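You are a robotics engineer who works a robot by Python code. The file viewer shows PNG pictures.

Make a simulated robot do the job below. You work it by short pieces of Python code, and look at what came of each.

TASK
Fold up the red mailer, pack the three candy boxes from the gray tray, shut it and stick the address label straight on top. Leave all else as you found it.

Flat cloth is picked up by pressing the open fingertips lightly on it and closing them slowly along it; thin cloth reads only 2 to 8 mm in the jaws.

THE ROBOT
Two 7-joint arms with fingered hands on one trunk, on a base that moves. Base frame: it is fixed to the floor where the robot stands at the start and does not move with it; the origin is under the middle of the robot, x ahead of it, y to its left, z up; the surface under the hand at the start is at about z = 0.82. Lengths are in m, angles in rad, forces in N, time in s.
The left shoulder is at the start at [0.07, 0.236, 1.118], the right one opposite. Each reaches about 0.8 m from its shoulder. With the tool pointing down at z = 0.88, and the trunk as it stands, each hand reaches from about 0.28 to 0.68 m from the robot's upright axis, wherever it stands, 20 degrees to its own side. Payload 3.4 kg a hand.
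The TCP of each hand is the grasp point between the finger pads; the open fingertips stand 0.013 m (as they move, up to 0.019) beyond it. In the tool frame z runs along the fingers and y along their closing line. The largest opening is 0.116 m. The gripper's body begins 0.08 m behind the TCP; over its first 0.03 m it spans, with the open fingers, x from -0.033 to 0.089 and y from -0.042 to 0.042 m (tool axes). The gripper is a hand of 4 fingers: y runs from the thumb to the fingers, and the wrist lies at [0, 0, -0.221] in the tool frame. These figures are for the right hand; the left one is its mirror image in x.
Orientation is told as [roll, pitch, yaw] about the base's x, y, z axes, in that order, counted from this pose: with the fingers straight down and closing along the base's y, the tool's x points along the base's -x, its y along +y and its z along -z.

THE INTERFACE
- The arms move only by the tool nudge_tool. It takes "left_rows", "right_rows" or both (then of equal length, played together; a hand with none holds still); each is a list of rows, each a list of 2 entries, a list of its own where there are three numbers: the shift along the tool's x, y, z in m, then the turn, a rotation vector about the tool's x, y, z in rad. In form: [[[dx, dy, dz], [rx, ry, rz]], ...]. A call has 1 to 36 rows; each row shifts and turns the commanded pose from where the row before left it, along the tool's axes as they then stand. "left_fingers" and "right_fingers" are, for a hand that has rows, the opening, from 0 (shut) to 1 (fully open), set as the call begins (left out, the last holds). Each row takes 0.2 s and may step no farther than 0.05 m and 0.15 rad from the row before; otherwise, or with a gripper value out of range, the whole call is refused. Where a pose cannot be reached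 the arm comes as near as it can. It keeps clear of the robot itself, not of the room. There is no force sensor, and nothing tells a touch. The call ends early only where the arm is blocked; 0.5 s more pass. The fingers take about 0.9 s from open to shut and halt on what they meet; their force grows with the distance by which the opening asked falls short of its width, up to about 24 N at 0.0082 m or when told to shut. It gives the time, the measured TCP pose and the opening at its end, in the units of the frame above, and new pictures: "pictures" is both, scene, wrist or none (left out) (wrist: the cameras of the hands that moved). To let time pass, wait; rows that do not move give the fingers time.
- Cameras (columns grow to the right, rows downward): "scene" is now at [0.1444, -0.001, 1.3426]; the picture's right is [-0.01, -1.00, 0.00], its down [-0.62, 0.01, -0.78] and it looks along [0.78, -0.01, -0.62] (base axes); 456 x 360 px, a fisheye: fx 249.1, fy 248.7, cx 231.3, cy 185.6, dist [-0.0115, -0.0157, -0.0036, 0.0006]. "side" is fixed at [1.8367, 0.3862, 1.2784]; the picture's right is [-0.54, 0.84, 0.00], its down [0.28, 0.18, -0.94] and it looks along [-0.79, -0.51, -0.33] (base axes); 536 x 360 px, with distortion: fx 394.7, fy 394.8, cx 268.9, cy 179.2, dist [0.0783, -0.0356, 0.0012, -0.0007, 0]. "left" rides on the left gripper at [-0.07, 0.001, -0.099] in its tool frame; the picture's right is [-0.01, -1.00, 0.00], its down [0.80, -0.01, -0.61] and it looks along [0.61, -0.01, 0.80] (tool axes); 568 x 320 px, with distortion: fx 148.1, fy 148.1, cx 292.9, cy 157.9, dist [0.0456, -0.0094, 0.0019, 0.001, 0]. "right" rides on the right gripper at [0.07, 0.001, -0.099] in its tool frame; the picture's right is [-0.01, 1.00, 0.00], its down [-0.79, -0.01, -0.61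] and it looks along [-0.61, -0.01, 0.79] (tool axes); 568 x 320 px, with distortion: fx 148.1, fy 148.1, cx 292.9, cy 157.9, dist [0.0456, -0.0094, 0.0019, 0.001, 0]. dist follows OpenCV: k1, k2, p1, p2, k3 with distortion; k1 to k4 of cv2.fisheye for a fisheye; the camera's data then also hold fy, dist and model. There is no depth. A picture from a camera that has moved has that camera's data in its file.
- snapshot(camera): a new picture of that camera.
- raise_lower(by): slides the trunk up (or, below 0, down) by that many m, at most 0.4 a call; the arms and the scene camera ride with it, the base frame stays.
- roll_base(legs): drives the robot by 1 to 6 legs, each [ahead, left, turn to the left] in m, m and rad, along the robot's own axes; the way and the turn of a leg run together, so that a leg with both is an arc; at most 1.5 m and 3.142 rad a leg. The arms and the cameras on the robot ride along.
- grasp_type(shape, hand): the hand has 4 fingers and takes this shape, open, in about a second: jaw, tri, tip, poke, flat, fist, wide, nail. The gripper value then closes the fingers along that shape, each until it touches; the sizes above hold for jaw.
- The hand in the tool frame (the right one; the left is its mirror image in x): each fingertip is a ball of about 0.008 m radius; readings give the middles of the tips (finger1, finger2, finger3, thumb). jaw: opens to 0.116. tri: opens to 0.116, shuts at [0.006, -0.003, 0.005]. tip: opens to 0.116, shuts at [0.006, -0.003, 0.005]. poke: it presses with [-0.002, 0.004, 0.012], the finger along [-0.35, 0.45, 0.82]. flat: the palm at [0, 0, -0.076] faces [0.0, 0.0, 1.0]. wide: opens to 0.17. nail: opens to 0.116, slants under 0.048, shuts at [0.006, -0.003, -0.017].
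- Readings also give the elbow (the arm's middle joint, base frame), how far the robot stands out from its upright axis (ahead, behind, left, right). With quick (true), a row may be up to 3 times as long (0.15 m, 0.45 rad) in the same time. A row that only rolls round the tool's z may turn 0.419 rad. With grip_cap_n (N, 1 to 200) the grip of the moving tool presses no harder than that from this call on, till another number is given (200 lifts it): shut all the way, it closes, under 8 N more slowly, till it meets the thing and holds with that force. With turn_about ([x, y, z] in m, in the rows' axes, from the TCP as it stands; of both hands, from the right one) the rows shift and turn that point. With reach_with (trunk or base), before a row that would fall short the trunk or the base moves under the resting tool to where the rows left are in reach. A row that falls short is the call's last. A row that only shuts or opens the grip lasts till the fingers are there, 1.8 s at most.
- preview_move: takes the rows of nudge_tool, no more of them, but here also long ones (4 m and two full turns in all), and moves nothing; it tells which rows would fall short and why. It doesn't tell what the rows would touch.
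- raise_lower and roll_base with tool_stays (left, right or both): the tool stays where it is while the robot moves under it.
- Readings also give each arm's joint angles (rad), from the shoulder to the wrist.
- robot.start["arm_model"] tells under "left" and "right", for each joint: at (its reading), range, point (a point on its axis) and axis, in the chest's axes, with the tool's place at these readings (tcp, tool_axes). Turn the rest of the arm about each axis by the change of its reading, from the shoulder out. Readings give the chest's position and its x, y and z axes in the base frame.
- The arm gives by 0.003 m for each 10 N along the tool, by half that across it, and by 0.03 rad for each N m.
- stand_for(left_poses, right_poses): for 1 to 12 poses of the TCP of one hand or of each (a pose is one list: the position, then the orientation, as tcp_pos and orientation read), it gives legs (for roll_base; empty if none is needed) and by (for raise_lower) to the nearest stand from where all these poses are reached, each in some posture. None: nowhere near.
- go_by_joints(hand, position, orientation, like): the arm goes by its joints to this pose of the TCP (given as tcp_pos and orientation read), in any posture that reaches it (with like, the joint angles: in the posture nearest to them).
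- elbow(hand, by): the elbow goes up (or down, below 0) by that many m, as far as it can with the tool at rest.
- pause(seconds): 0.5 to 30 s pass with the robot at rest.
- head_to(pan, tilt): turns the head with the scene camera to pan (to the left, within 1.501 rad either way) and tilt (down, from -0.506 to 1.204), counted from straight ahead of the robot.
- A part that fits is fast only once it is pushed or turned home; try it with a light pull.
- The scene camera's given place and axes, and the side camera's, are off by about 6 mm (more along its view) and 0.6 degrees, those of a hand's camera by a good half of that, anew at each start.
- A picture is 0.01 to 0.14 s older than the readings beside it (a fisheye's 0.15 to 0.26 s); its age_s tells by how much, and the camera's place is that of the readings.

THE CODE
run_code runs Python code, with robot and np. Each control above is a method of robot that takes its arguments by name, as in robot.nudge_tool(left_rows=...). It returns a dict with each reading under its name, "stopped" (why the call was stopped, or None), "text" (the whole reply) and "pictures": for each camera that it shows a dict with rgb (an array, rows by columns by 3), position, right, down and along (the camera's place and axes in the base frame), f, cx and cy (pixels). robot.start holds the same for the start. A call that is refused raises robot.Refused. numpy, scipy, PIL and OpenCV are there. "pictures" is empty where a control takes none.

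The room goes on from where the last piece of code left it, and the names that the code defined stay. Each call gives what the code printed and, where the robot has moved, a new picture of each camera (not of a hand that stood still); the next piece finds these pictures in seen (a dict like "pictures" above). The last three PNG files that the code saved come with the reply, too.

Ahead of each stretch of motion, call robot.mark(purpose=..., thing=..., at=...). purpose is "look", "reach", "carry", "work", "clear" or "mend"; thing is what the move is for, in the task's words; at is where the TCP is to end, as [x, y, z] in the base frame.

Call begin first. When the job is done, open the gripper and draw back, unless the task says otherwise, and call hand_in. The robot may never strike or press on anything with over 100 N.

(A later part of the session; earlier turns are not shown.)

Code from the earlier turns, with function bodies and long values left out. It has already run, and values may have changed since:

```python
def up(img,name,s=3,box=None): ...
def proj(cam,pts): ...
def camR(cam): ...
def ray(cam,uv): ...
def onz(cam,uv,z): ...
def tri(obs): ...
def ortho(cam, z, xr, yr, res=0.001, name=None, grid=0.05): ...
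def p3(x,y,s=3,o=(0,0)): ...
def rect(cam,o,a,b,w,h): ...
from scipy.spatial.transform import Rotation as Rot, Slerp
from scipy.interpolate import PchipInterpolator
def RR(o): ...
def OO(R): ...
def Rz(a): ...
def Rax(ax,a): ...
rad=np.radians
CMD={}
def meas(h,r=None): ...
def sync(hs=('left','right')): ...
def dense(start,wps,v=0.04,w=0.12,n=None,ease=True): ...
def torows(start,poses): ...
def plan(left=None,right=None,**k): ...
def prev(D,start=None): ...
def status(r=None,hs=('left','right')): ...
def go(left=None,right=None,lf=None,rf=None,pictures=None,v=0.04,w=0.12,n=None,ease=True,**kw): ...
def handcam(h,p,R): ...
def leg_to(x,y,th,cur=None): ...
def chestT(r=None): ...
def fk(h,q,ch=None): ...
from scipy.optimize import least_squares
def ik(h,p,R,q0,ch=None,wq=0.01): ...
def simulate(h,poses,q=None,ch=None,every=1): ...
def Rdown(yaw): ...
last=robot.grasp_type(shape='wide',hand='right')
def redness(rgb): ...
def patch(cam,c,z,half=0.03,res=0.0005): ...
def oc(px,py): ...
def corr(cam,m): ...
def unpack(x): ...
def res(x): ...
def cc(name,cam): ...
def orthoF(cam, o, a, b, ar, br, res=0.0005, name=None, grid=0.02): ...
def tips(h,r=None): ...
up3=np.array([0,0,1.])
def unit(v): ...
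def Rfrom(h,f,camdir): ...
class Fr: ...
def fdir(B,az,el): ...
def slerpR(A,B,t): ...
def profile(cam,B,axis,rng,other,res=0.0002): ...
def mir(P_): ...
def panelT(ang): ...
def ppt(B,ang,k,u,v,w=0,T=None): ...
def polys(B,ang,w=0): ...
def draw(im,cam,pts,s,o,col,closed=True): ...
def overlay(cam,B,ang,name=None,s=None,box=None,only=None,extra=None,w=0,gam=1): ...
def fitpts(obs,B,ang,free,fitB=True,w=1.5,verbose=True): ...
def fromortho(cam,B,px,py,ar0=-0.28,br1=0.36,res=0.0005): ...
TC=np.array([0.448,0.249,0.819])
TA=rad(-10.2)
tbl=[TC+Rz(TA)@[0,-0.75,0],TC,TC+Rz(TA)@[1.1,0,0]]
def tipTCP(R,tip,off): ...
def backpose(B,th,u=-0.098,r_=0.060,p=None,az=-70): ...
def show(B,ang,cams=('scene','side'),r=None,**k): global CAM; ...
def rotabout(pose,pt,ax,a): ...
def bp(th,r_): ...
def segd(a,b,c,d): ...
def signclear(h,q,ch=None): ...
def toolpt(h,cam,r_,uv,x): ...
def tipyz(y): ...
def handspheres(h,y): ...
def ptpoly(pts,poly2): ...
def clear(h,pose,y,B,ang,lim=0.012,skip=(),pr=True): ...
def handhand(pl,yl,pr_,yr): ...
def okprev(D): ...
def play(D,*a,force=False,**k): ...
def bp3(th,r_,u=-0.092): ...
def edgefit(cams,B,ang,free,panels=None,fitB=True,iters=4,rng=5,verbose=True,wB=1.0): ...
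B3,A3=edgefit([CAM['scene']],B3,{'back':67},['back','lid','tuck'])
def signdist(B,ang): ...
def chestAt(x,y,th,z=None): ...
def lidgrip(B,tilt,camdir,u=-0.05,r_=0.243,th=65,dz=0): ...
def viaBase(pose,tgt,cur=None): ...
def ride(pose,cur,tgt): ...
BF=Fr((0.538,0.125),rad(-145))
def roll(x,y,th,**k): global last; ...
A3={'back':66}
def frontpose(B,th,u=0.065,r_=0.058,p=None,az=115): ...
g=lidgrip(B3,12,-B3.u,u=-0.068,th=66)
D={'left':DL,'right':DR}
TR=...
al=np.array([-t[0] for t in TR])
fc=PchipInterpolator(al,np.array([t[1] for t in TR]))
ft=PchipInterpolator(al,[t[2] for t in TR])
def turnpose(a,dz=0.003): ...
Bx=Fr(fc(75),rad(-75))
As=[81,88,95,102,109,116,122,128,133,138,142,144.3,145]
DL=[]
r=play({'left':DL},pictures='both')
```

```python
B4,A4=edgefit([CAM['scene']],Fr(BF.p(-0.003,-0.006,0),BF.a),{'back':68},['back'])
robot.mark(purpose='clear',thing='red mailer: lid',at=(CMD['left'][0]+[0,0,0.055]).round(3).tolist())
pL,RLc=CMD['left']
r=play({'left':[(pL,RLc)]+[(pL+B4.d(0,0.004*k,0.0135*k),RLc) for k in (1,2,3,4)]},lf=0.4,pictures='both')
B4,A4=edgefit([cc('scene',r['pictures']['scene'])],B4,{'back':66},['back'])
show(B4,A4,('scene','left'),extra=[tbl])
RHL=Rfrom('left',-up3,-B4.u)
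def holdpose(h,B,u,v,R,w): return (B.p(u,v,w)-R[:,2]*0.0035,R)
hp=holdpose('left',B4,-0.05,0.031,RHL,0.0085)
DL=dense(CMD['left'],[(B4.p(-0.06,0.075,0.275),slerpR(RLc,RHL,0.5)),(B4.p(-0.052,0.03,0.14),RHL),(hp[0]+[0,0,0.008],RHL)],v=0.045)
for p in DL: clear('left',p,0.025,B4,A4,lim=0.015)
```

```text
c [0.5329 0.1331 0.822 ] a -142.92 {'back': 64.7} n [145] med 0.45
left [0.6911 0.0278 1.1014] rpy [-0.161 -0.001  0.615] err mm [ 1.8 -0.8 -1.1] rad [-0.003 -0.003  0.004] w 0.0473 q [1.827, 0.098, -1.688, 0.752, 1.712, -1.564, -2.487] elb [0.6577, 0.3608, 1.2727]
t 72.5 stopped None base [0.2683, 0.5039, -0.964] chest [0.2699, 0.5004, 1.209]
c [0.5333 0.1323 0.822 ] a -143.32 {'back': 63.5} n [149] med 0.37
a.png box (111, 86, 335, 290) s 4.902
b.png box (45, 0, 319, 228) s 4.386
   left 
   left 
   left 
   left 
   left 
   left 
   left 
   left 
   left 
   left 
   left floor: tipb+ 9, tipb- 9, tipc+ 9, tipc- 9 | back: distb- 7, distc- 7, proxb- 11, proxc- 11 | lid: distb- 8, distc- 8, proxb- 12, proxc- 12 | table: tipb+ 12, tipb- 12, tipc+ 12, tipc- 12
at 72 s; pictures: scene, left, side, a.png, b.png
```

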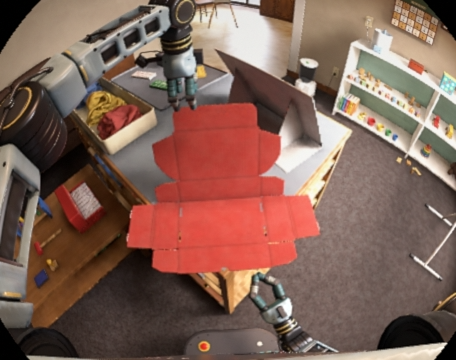

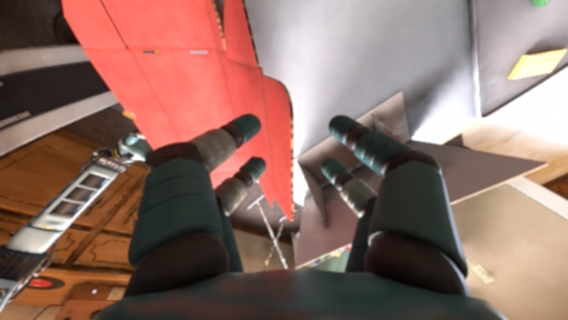

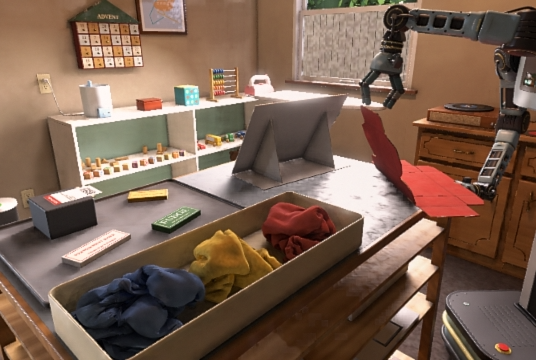

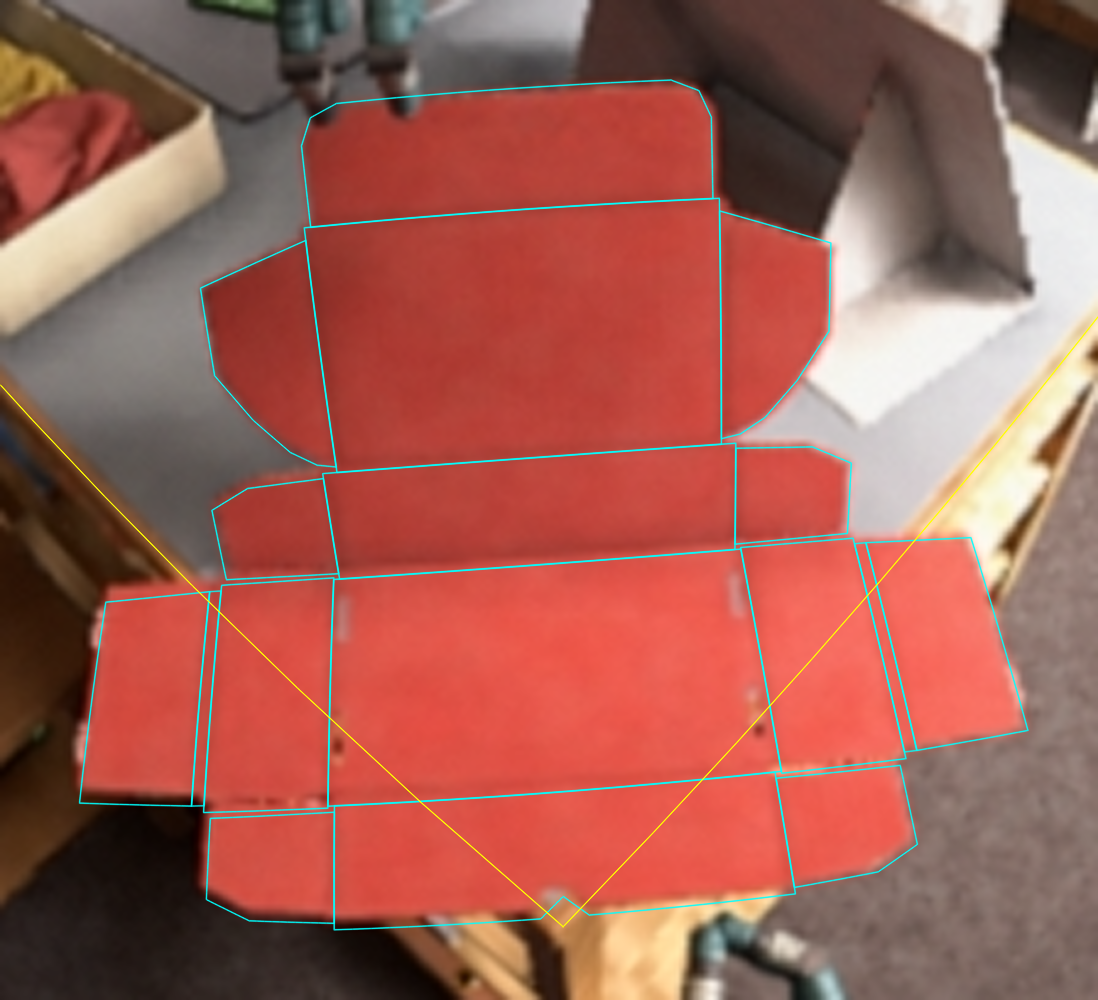

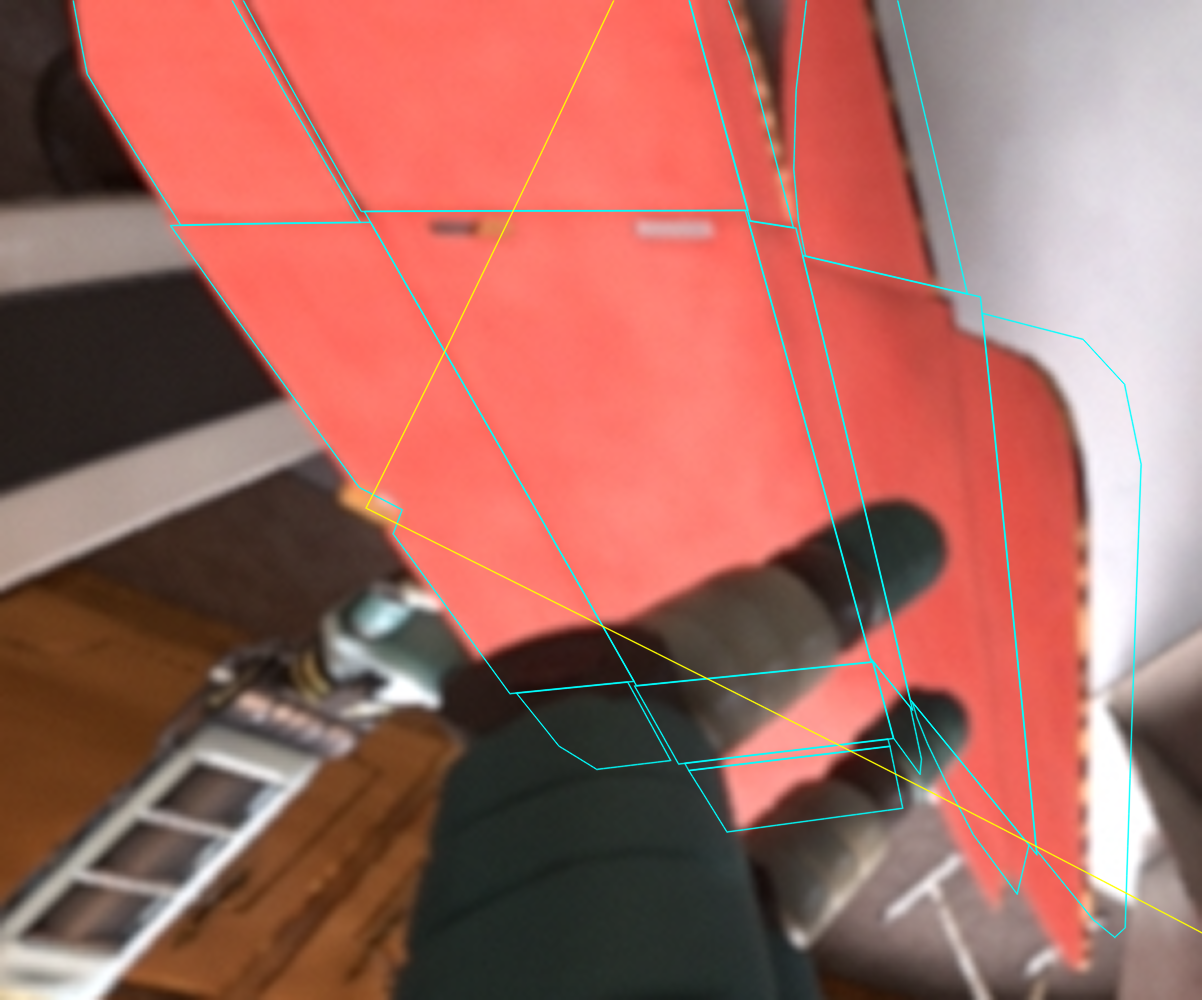

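```python
def redness(rgb):
    f=rgb.astype(np.float32); return (f[...,0]-f[...,1]-1.0*np.maximum(f[...,1]-f[...,2],0))/(f[...,0]+f[...,1]+15)*1.25
B4,A4=edgefit([CAM['scene'],CAM['left']],B4,{'back':66},['back'])
RHL=Rfrom('left',-up3,-B4.u)
hp=holdpose('left',B4,-0.05,0.031,RHL,0.0085)
DL=dense(CMD['left'],[(B4.p(-0.06,0.075,0.275),slerpR(RLc,RHL,0.5)),(B4.p(-0.052,0.03,0.14),RHL),(hp[0]+[0,0,0.008],RHL)],v=0.045)+[(hp[0]+[0,0,z_],RHL) for z_ in (0.001,-0.0035)]
robot.mark(purpose='reach',thing='red mailer: hold the floor down',at=DL[-1][0].round(3).tolist())
r=play({'left':DL},lf=0.0,pictures='both')
print(B4.inv(tips('left')).round(4))
B4,A4=edgefit([cc('scene',r['pictures']['scene'])],B4,A4,['back'])
show(B4,A4,('scene','left','right'),extra=[tbl])
```

```text
c [0.5377 0.1291 0.822 ] a -144.27 {'back': 68.4} n [216, 66] med 0.66
left [0.5968 0.1334 0.8347] rpy [-0.002 -0.004  0.626] err mm [0.4 0.3 4.2] rad [ 0.001 -0.004  0.002] w 0.0 q [1.464, 0.307, -1.915, 1.377, 1.536, -1.185, -2.028] elb [0.7007, 0.3959, 1.167]
t 75.4 stopped None base [0.2683, 0.504, -0.962] chest [0.269, 0.5036, 1.2122]
[[-0.0693  0.0281  0.0091]
 [-0.0307  0.027   0.01  ]
 [-0.0318  0.0367  0.0095]
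 [-0.0693  0.0369  0.01  ]]
c [0.5379 0.1304 0.822 ] a -143.92 {'back': 67.2} n [218] med 0.71
a.png box (111, 87, 333, 287) s 5.0
b.png box (0, 15, 568, 320) s 2.641
c.png box (106, 62, 447, 221) s 4.399
at 75 s; pictures: scene, left, side, a.png, b.png, c.png
```

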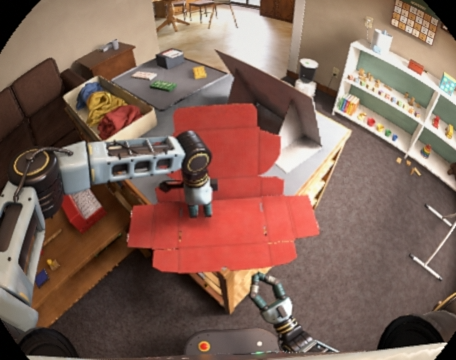

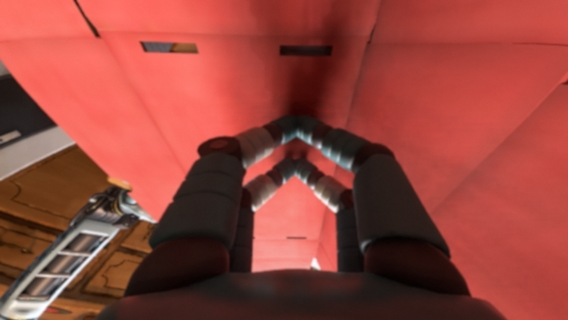

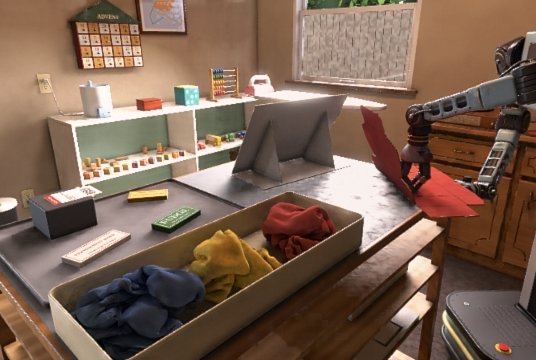

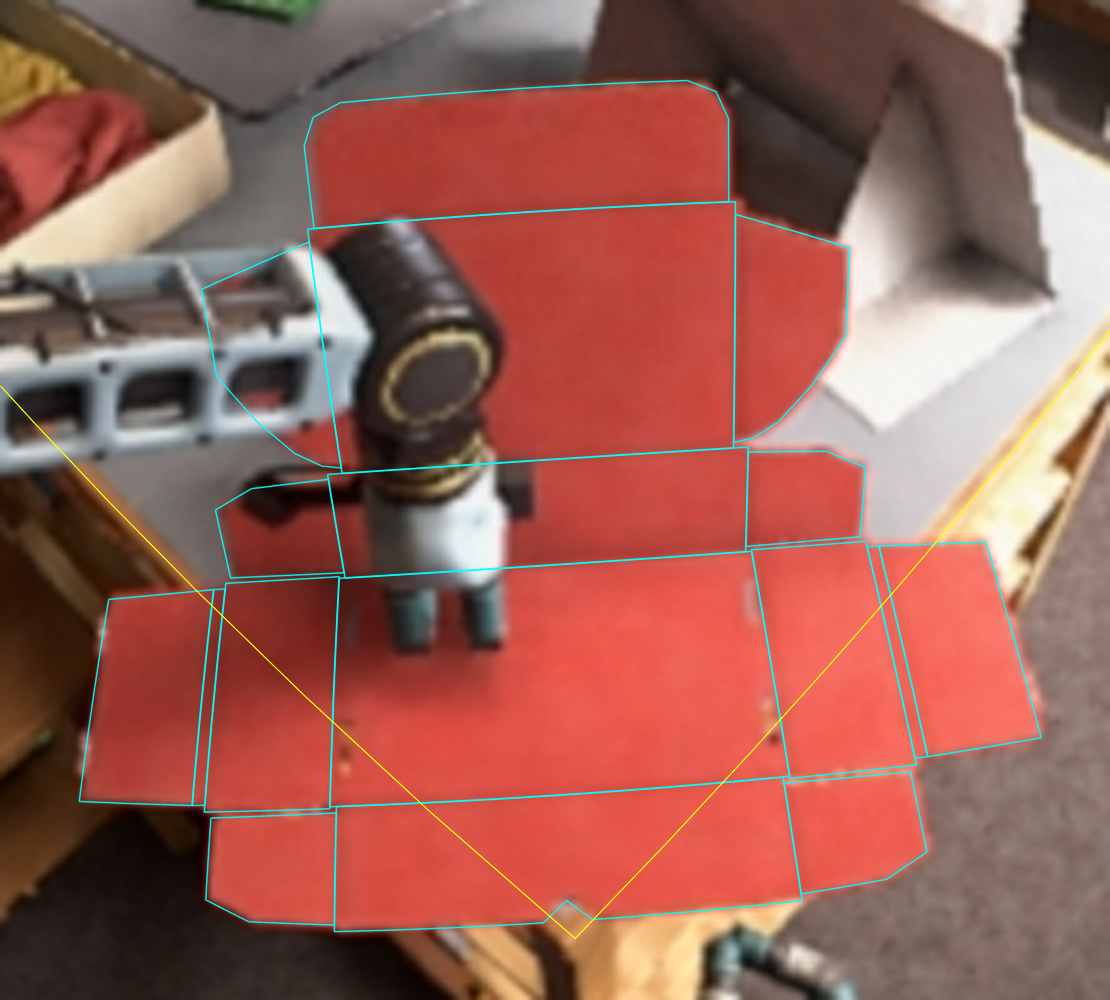

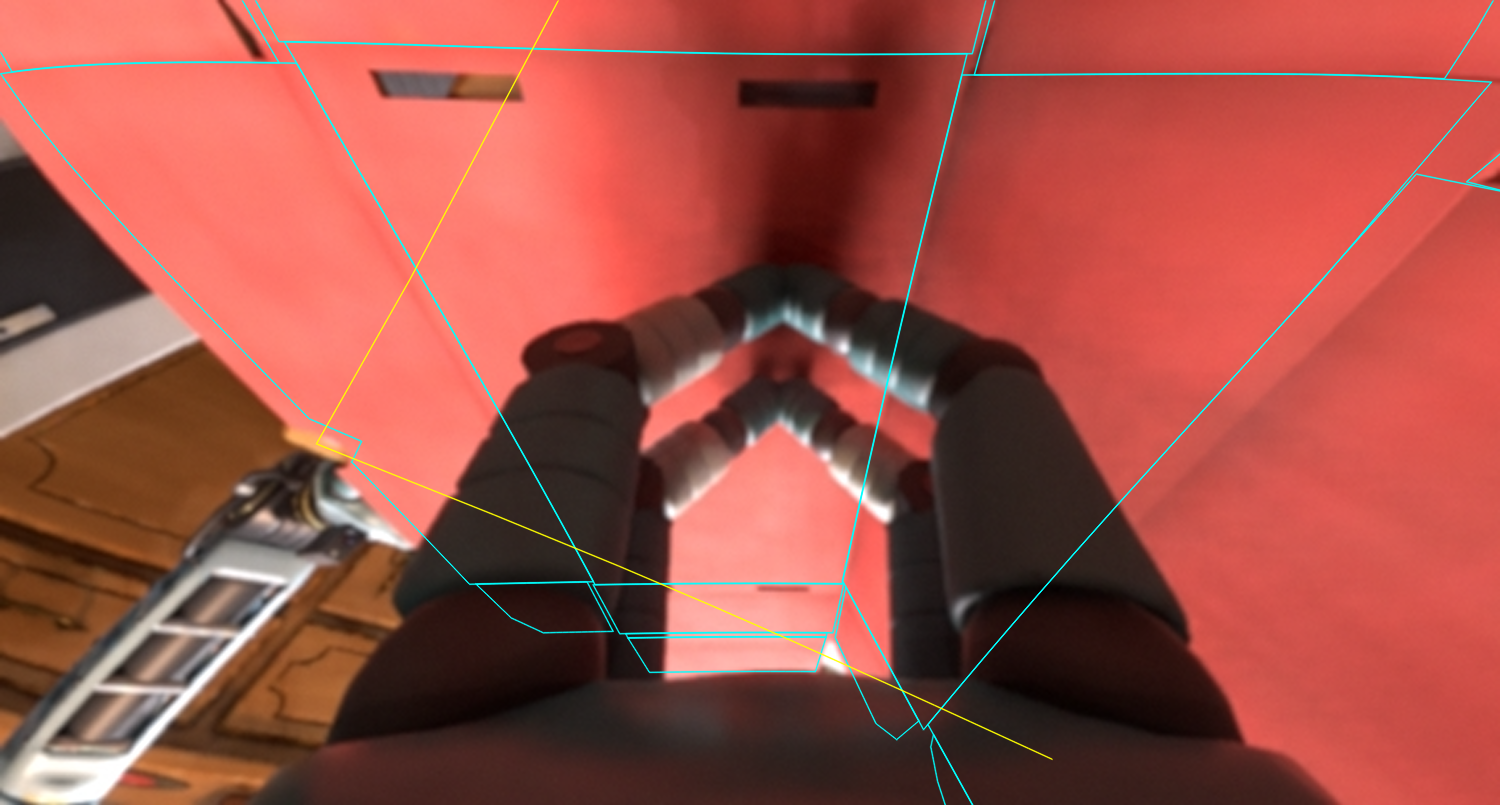

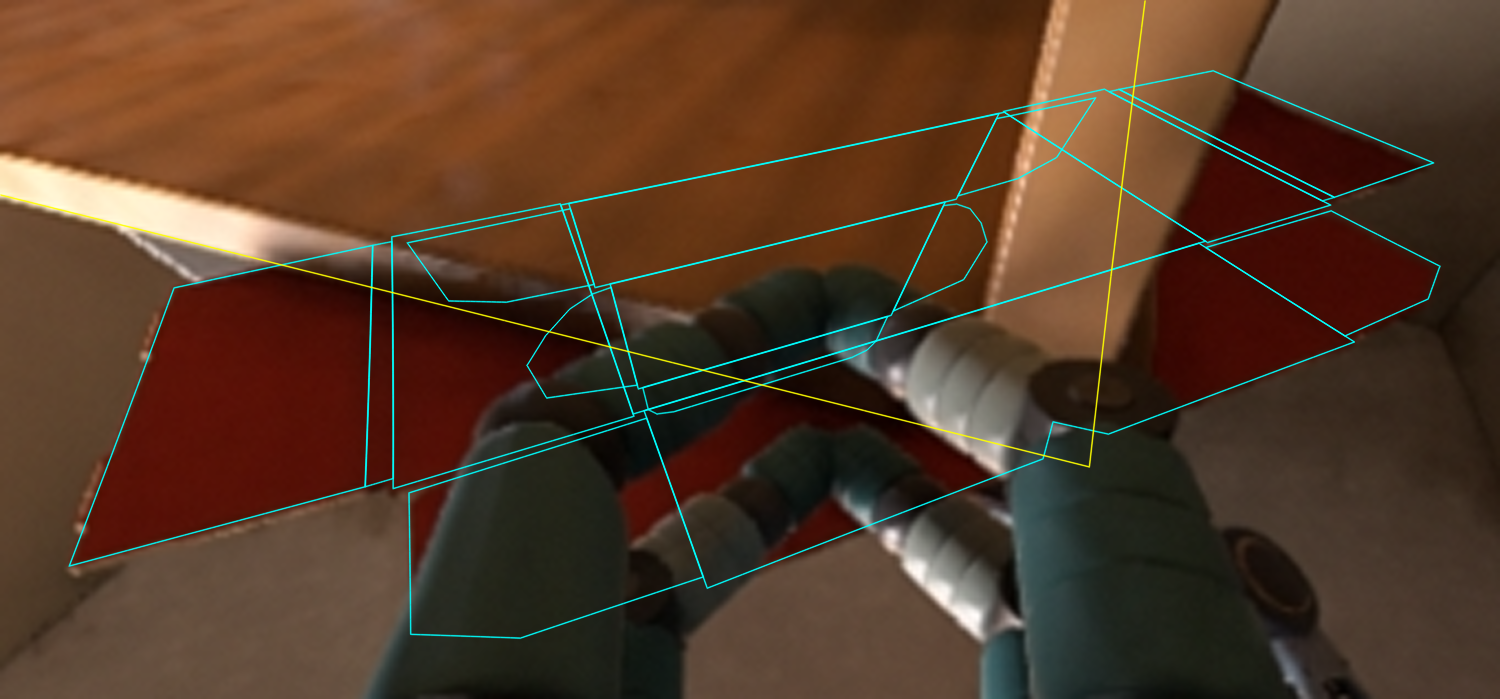

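```python
ZT=0.8235; TC[2]=0.8205
tbl=[TC+Rz(TA)@[0,-0.75,0],TC,TC+Rz(TA)@[1.1,0,0]]
B4,A4=edgefit([CAM['scene']],Fr(B4.c,B4.a),{'back':66},['back'])
A4={'back':66}
def fp(th,r_=0.059): return frontpose(B4,th,u=0.062,r_=r_,p=min(10-0.42*max(th,0),80-th),az=115)
ths=[0,9,19,30,42,54,66,78,90,101,111,119,126,132,136,138]
f0=fp(0)
DR=dense(CMD['right'],[(f0[0]+[0,0,-0.008],f0[1])],v=0.02)+[fp(t) for t in ths]
for t,p in zip(ths,DR[-len(ths):]): print(t,end=''); clear('right',p,0.006,B4,{'back':66,'front':t},lim=0.008)
print(handhand(CMD['left'],0.006,DR[-1],0.006)); clear('left',meas('left'),0.005,B4,{'back':66,'front':138},lim=0.008,skip=('floor','table'))
print(okprev({'right':DR})); q=simulate('right',DR,every=3)
```

```text
c [0.5381 0.1314 0.8235] a -143.88 {'back': 68.1} n [218] med 0.76
0   right front: tipb+ 0, tipb- 0, distb- 1, distb+ 1
9   right front: tipb- -0, distb- 0, tipb+ 0, distb+ 2
19   right front: tipb- -1, distb- 0, tipb+ 1, distb+ 3
30   right front: tipb- -1, distb- -0, tipb+ 1, distb+ 4
42   right front: tipb- -2, distb- -0, tipb+ 2, distb+ 6
54   right front: tipb- -2, distb- -0, tipb+ 2, distb+ 7
66   right front: tipb- -2, distb- -0, tipb+ 2, distb+ 8
78   right front: tipb- -2, distb- -0, tipb+ 3
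90   right front: tipb- -2, distb- 0, tipb+ 3
101   right front: tipb- -2, distb- 1, tipb+ 3
111   right front: tipb- -2, distb- 1, tipb+ 3, tipc- 6
119   right front: tipb- -2, distb- 2, tipb+ 3, tipc- 4
126   right front: tipb- -2, distb- 2, tipb+ 3, tipc- 3
132   right front: tipb- -1, distb- 2, tipb+ 2, tipc- 3
136   right front: tipb- -1, tipb+ 2, distb- 3, tipc- 3
138   right front: tipb- -1, tipb+ 2, distb- 3, tipc- 4
(0.071, 'proxb+', 'distb+')
   left front: distb+ 5, distc+ 5, proxb+ 7, proxc+ 7
True
0 [0.386 0.198 0.761] q [-0.44  0.3  -0.63  1.31 -2.86 -0.99  1.34] elb [0.008 0.353 0.957] wr [0.197 0.307 0.723] e 0.0000 0.000
3 [0.41  0.2   0.785] q [-0.46  0.3  -0.63  1.43 -2.86 -0.88  1.31] elb [0.006 0.356 0.959] wr [0.219 0.305 0.747] e 0.0000 0.000
6 [0.408 0.201 0.813] q [-0.62  0.35 -0.55  1.74 -2.81 -0.59  1.22] elb [-0.026  0.376  0.98 ] wr [0.214 0.308 0.805] e 0.0000 0.000
9 [0.413 0.19  0.847] q [-0.8   0.24 -0.4   2.12 -2.81 -0.05  1.12] elb [-0.03   0.424  1.001] wr [0.224 0.294 0.895] e 0.0000 0.000
12 [0.429 0.165 0.866] q [-0.8  -0.13 -0.29  2.32 -2.86  0.58  0.91] elb [0.05  0.481 1.   ] wr [0.257 0.26  0.969] e 0.0000 0.000
15 [0.444 0.143 0.866] q [-0.66 -0.4  -0.15  2.31 -2.86  0.96  0.72] elb [0.131 0.484 0.993] wr [0.273 0.214 0.991] e 0.0080 0.100
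18 [0.451 0.131 0.863] q [ 1.32  0.76 -1.93  2.23 -2.66  1.08  2.92] elb [0.093 0.047 1.145] wr [0.342 0.191 1.046] e 0.0000 0.000
19 [0.452 0.13  0.862] q [ 1.33  0.75 -1.92  2.21 -2.6   1.08  2.9 ] elb [0.097 0.046 1.148] wr [0.349 0.187 1.05 ] e 0.0000 0.000
at 75 s; pictures: scene, side
```

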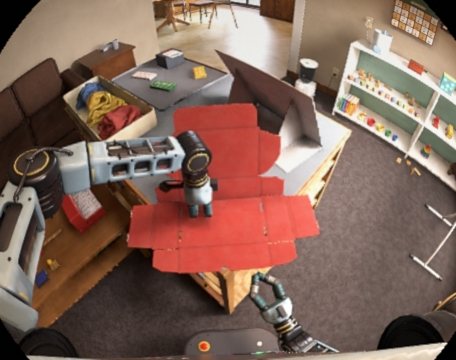

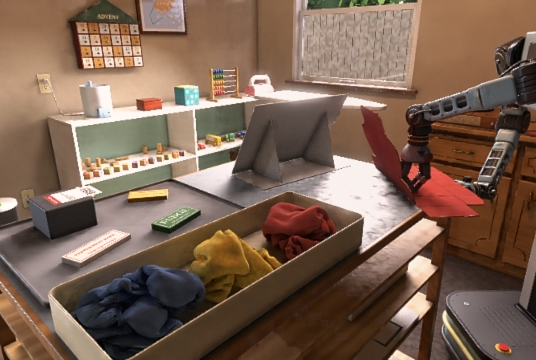

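```python
def swivel(h,pose,q0,angs,ch=None):
    p,R=pose; _,_,pts=fk(h,q0,ch); S,E,W=pts[1],pts[3],pts[5]; out=[]
    for sgn in (-1,1):
        q=np.array(q0,float)
        for a in angs:
            Et=S+Rax(W-S,rad(sgn*a))@(E-S)
            def f(x):
                pp_,A,pt=fk(h,x,ch); return np.r_[(pp_-p)*10,Rot.from_matrix(A@R.T).as_rotvec()*2,(pt[3]-Et)*3]
            q=least_squares(f,q).x; out.append((sgn*a,q.round(2),fk(h,q,ch)[2][3].round(3)))
    return sorted(out,key=lambda t:t[0])
for o in swivel('right',meas('right'),last['right_joint angles'],range(10,121,15)): print(o)
print(robot.preview_move(right_rows=torows(CMD['right'],DR))['text'])
```

```text
(-115, array([ 0.72,  0.19, -2.69,  1.3 , -1.03, -1.95,  0.98]), array([0.171, 0.16 , 0.988]))
(-100, array([ 0.62,  0.33, -2.46,  1.3 , -1.26, -1.81,  0.92]), array([0.132, 0.16 , 0.981]))
(-85, array([ 0.49,  0.45, -2.21,  1.3 , -1.48, -1.67,  0.89]), array([0.094, 0.17 , 0.975]))
(-70, array([ 0.33,  0.53, -1.93,  1.3 , -1.69, -1.52,  0.89]), array([0.06 , 0.189, 0.969]))
(-55, array([ 0.14,  0.56, -1.63,  1.3 , -1.91, -1.37,  0.92]), array([0.033, 0.217, 0.964]))
(-40, array([-0.05,  0.55, -1.32,  1.3 , -2.14, -1.23,  0.99]), array([0.013, 0.25 , 0.96 ]))
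(-25, array([-0.23,  0.48, -1.04,  1.3 , -2.4 , -1.12,  1.1 ]), array([0.002, 0.288, 0.958]))
(-10, array([-0.37,  0.38, -0.78,  1.3 , -2.67, -1.03,  1.24]), array([0.002, 0.328, 0.957]))
(10, array([-0.51,  0.2 , -0.47,  1.3 , -3.08, -0.98,  1.47]), array([0.017, 0.378, 0.959]))
(25, array([-0.56,  0.05, -0.26,  1.3 , -3.39, -1.  ,  1.64]), array([0.038, 0.411, 0.962]))
(40, array([-0.59, -0.11, -0.06,  1.3 , -3.69, -1.05,  1.81]), array([0.068, 0.437, 0.967]))
(55, array([-0.58, -0.28,  0.14,  1.3 , -3.96, -1.15,  1.94]), array([0.103, 0.454, 0.972]))
(70, array([-0.54, -0.44,  0.36,  1.3 , -4.21, -1.27,  2.03]), array([0.141, 0.462, 0.978]))
(85, array([-0.45, -0.59,  0.61,  1.3 , -4.44, -1.41,  2.09]), array([0.18 , 0.459, 0.985]))
(100, array([-0.31, -0.71,  0.9 ,  1.3 , -4.65, -1.56,  2.11]), array([0.217, 0.446, 0.991]))
(115, array([-0.11, -0.79,  1.24,  1.3 , -4.87, -1.71,  2.11]), array([0.25 , 0.424, 0.997]))
every row is in reach
right fingertips at the last pose, as now bent (base frame): [[0.444, 0.14, 0.848], [0.472, 0.127, 0.869], [0.468, 0.119, 0.869], [0.439, 0.132, 0.849]]
at 75 s; pictures: scene, side
```

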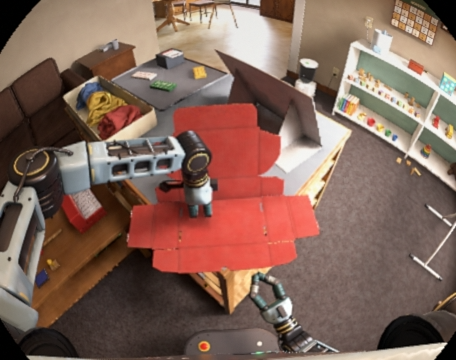

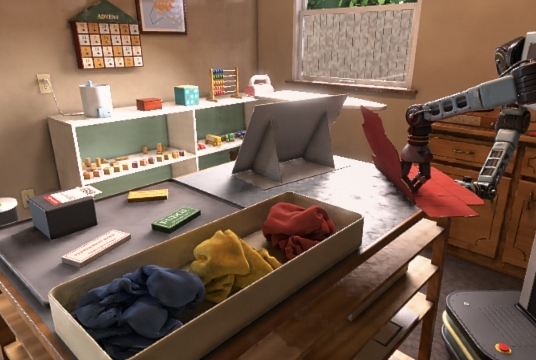

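```python
robot.mark(purpose='reach',thing='red mailer: front wall',at=f0[0].round(3).tolist())
last=robot.elbow(hand='right',by=0.015); status(hs=('right',)); print([l for l in last['text'].split('\n') if 'elbow' in l])
q=simulate('right',DR,every=3)
```

```text
right [0.3816 0.1971 0.7566] rpy [-3.128 -1.392  2.606] err mm [-0.  -1.  -0.1] rad [-0.004 -0.002  0.001] w 0.0002 q [0.307, 0.515, -1.909, 1.262, -1.712, -1.518, 0.911] elb [0.0631, 0.191, 0.9676]
t 77.2 stopped None base [0.2683, 0.5039, -0.964] chest [0.2692, 0.5047, 1.2106]
['left_elbow: [0.705, 0.3974, 1.1669]', 'right_elbow: [0.0631, 0.191, 0.9676]']
0 [0.386 0.198 0.761] q [ 0.32  0.54 -1.91  1.32 -1.7  -1.5   0.88] elb [0.059 0.19  0.968] wr [0.197 0.307 0.723] e 0.0000 0.000
3 [0.41  0.2   0.785] q [ 0.37  0.56 -1.9   1.44 -1.69 -1.44  0.81] elb [0.06  0.179 0.974] wr [0.219 0.305 0.747] e 0.0000 0.000
6 [0.408 0.201 0.813] q [ 0.41  0.71 -1.89  1.75 -1.56 -1.3   0.63] elb [0.032 0.157 0.997] wr [0.214 0.308 0.805] e 0.0000 0.000
9 [0.413 0.19  0.847] q [ 0.51  0.88 -1.85  2.13 -1.18 -1.13  0.32] elb [0.006 0.131 1.032] wr [0.224 0.294 0.895] e 0.0000 0.000
12 [0.429 0.165 0.866] q [ 0.69  0.94 -1.77  2.32 -0.6  -1.07 -0.  ] elb [0.011 0.105 1.061] wr [0.257 0.26  0.969] e 0.0000 0.000
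15 [0.444 0.143 0.866] q [ 0.87  0.9  -1.71  2.32 -0.09 -1.08 -0.2 ] elb [0.035 0.084 1.08 ] wr [0.295 0.225 1.008] e 0.0000 0.000
18 [0.451 0.131 0.863] q [ 1.03  0.81 -1.64  2.23  0.45 -1.17 -0.41] elb [0.069 0.066 1.099] wr [0.342 0.191 1.046] e 0.0000 0.000
19 [0.452 0.13  0.862] q [ 1.05  0.8  -1.63  2.21  0.51 -1.18 -0.43] elb [0.074 0.064 1.1  ] wr [0.349 0.187 1.05 ] e 0.0000 0.000
at 77 s; pictures: scene, right, side
```

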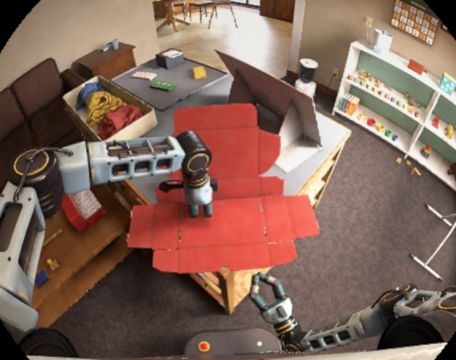

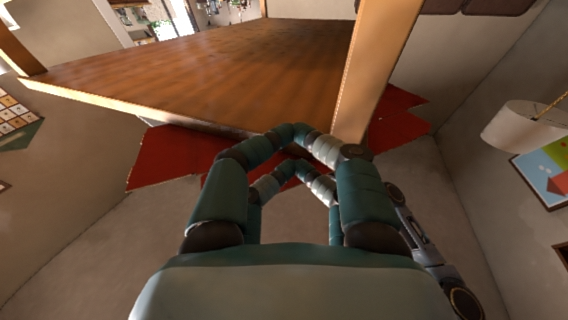

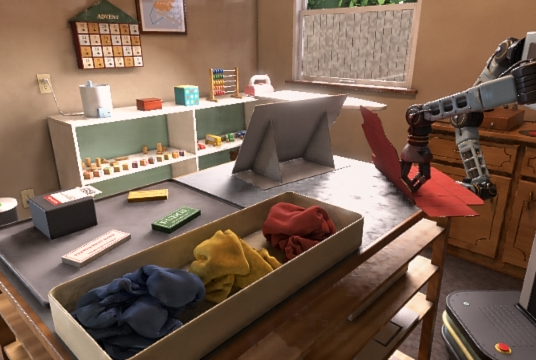

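```python
def fp(th,r_=0.059): return frontpose(B4,th,u=float(np.interp(th,[42,100],[0.062,0.03])),r_=r_,p=min(10-0.42*max(th,0),80-th),az=115)
ths=[0,9,19,30,42,54,66,78,90,101,111,119,126,131,134,135.5]
DR=dense(CMD['right'],[(f0[0]+[0,0,-0.008],f0[1])],v=0.02)+[fp(t) for t in ths]
print(handhand(CMD['left'],0.006,DR[-1],0.006))
robot.mark(purpose='work',thing='red mailer: front wall',at=DR[-1][0].round(3).tolist())
r=play({'right':DR},pictures='both'); status(r,('left',))
print(B4.inv(tips('right')).round(4))
show(B4,{'back':66,'front':136},('scene','left','side'))
```

```text
(0.045, 'proxb+', 'tipb+')
right [0.4767 0.1526 0.8663] rpy [ 0.001 -0.613 -0.497] err mm [0.2 2.1 3.6] rad [-0.004 -0.01   0.008] w 0.0002 q [0.911, 0.693, -1.548, 2.204, 0.375, -1.26, -0.429] elb [0.0929, 0.0774, 1.0664]
t 81.6 stopped None base [0.2683, 0.5039, -0.962] chest [0.2705, 0.5038, 1.2096]
left [0.5991 0.1318 0.8349] rpy [-0.011  0.005  0.628] err mm [ 2.7 -1.3  4.4] rad [-0.012 -0.002  0.004] w 0.0006 q [1.464, 0.314, -1.913, 1.384, 1.527, -1.173, -2.025] elb [0.7045, 0.395, 1.1688]
t 81.6 stopped None base [0.2683, 0.5039, -0.962] chest [0.2705, 0.5038, 1.2096]
[[ 0.038  -0.0653  0.0278]
 [ 0.0232 -0.0394  0.0496]
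 [ 0.0321 -0.0366  0.0514]
 [ 0.048  -0.064   0.0288]]
a.png box (110, 86, 333, 264) s 5.618
b.png box (75, 9, 568, 320) s 3.043
c.png box (343, 89, 495, 233) s 6.944
at 82 s; pictures: scene, right, side, a.png, b.png, c.png
```

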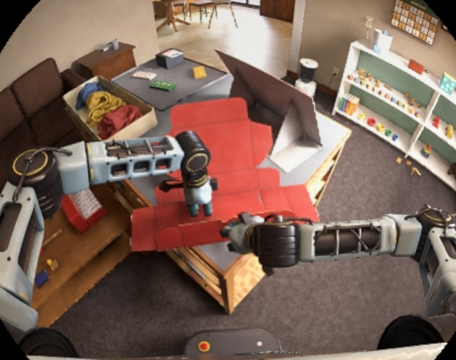

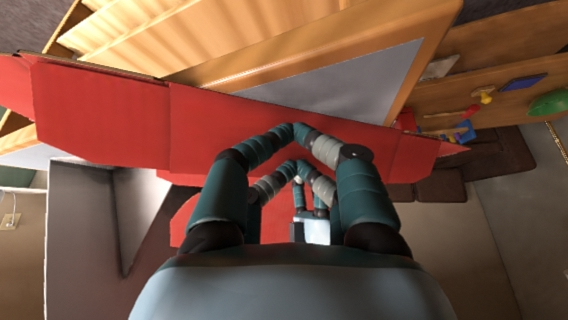

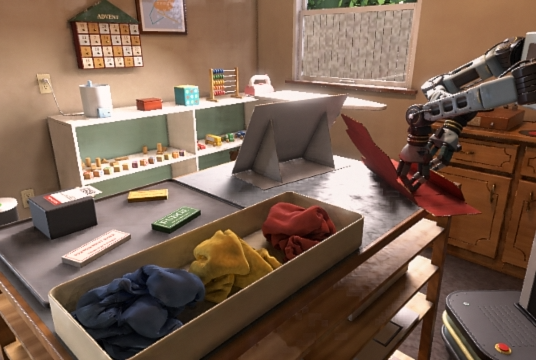

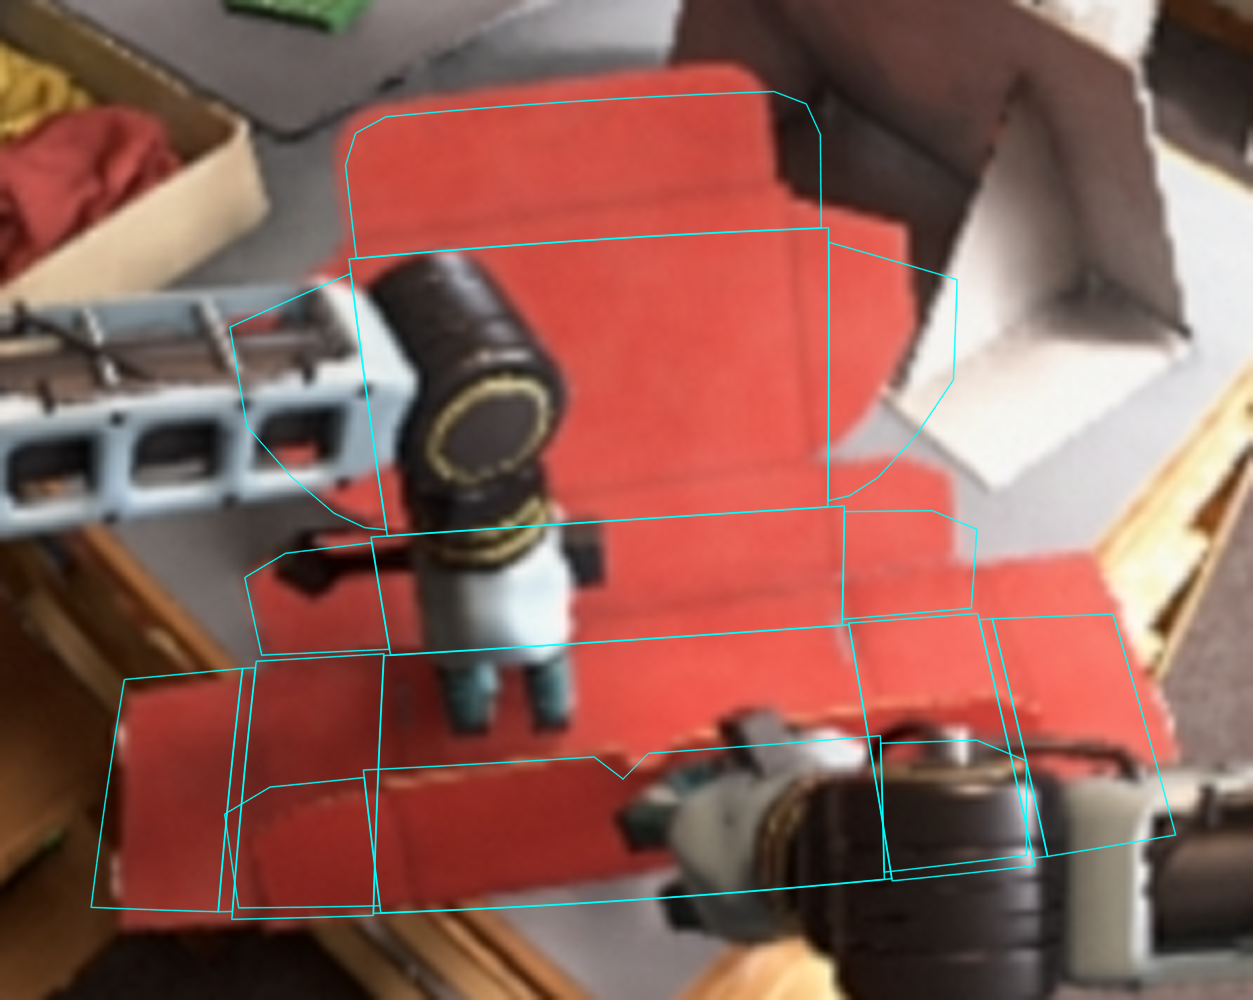

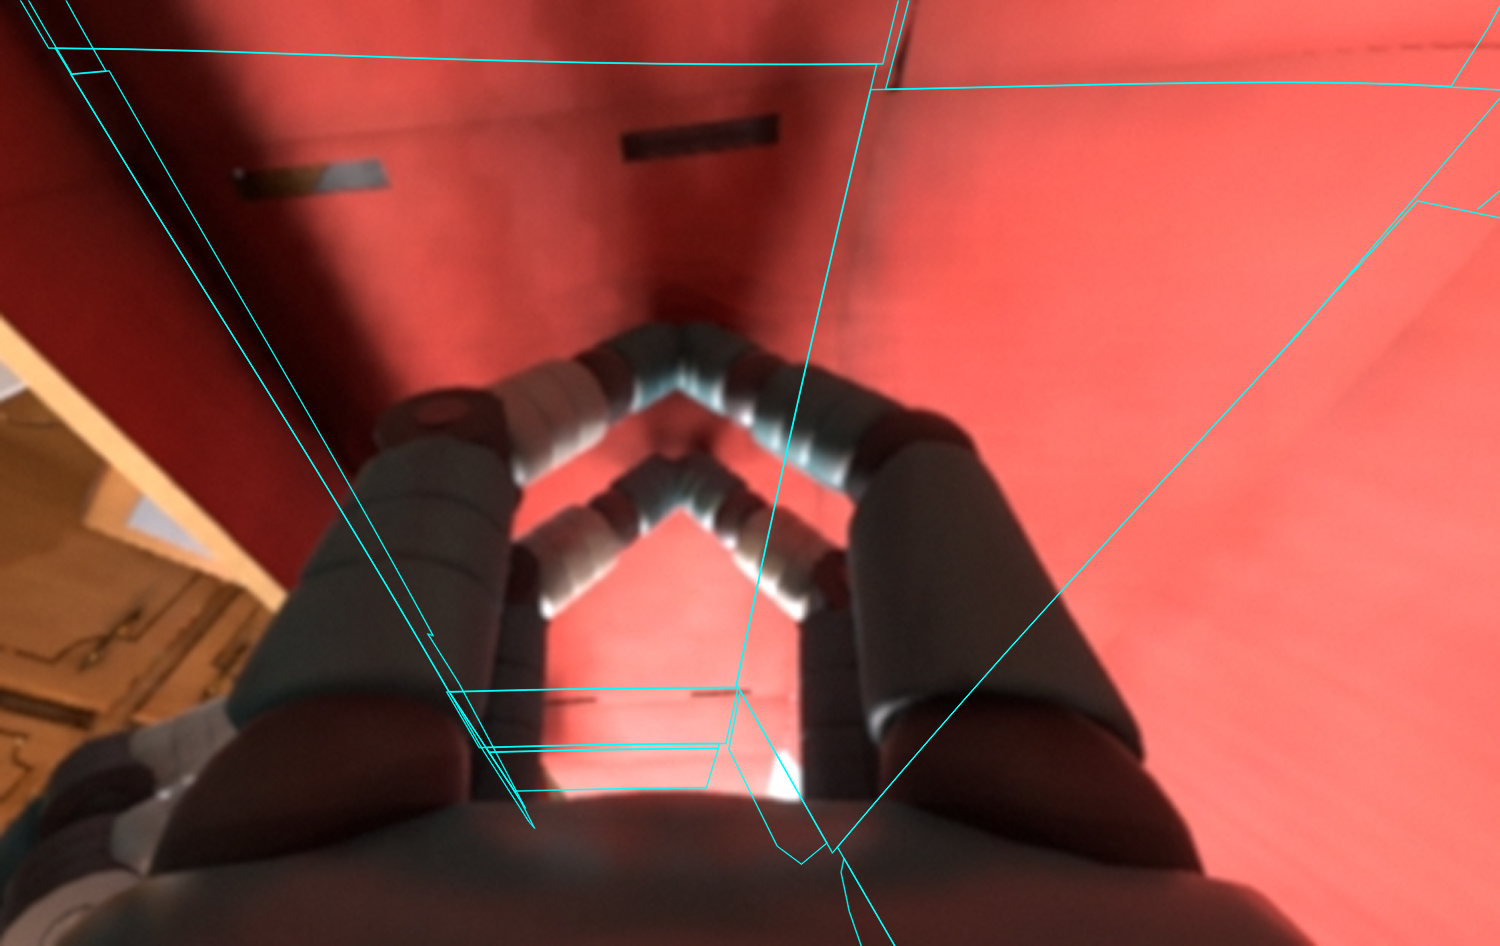

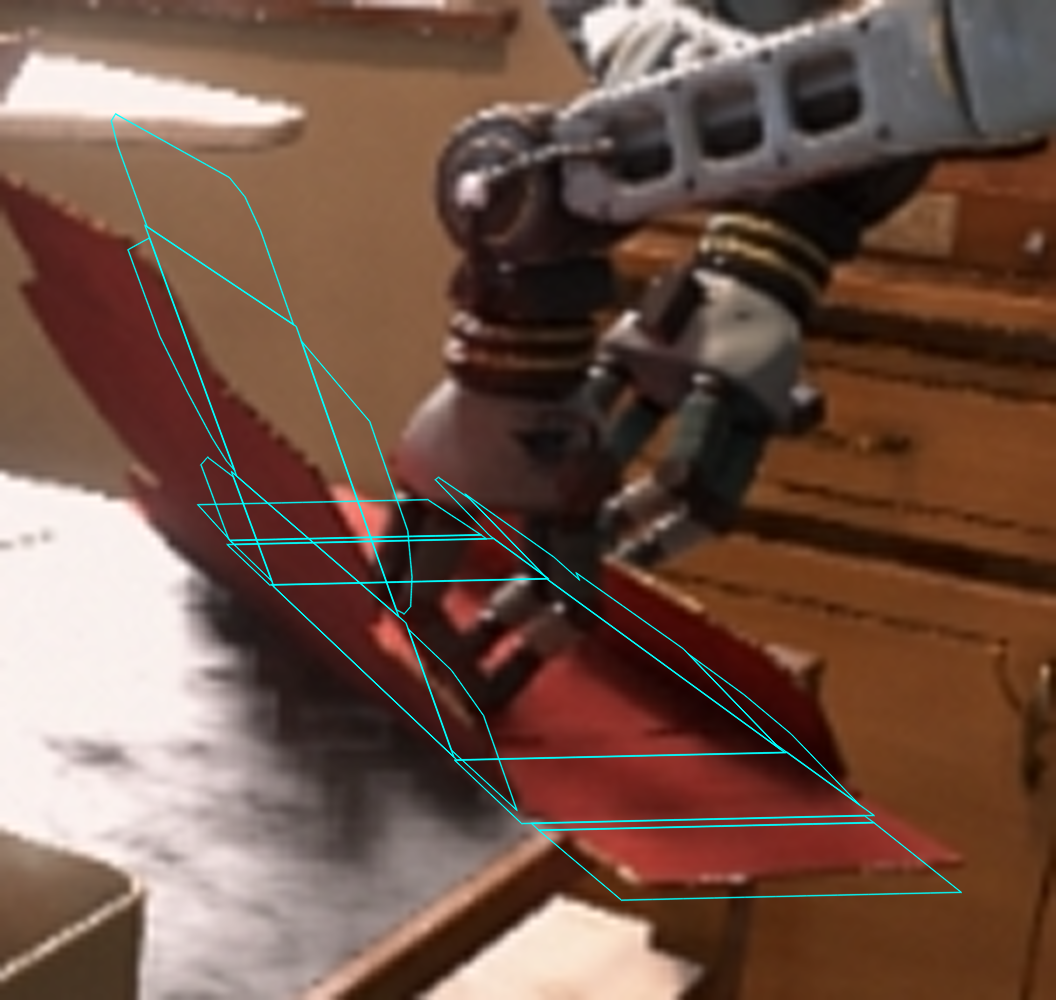

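```python
print(r['left_fingertips'],r['right_fingertips']); print(B4.inv(tips('left')).round(4))
CAM['right']=cc('right',r['pictures']['right'])
up(CAM['right']['rgb'],'a.png',3); up(CAM['side']['rgb'],'b.png',9,(335,100,495,225)); up(CAM['scene']['rgb'],'c.png',7,(120,90,330,265))
```

```text
[[-0.0188, 0.0029, 0.0037], [0.0187, 0.0013, 0.0023], [0.0193, -0.0075, 0.0039], [-0.0189, -0.0065, 0.0027]] [[0.0179, 0.0043, 0.0058], [-0.019, 0.0066, 0.0051], [-0.019, -0.0027, 0.0029], [0.0198, -0.0053, 0.0032]]
[[-0.0683  0.0329  0.0076]
 [-0.0308  0.0344  0.0092]
 [-0.0302  0.0432  0.0077]
 [-0.0684  0.0423  0.0087]]
at 82 s; pictures: a.png, b.png, c.png
```

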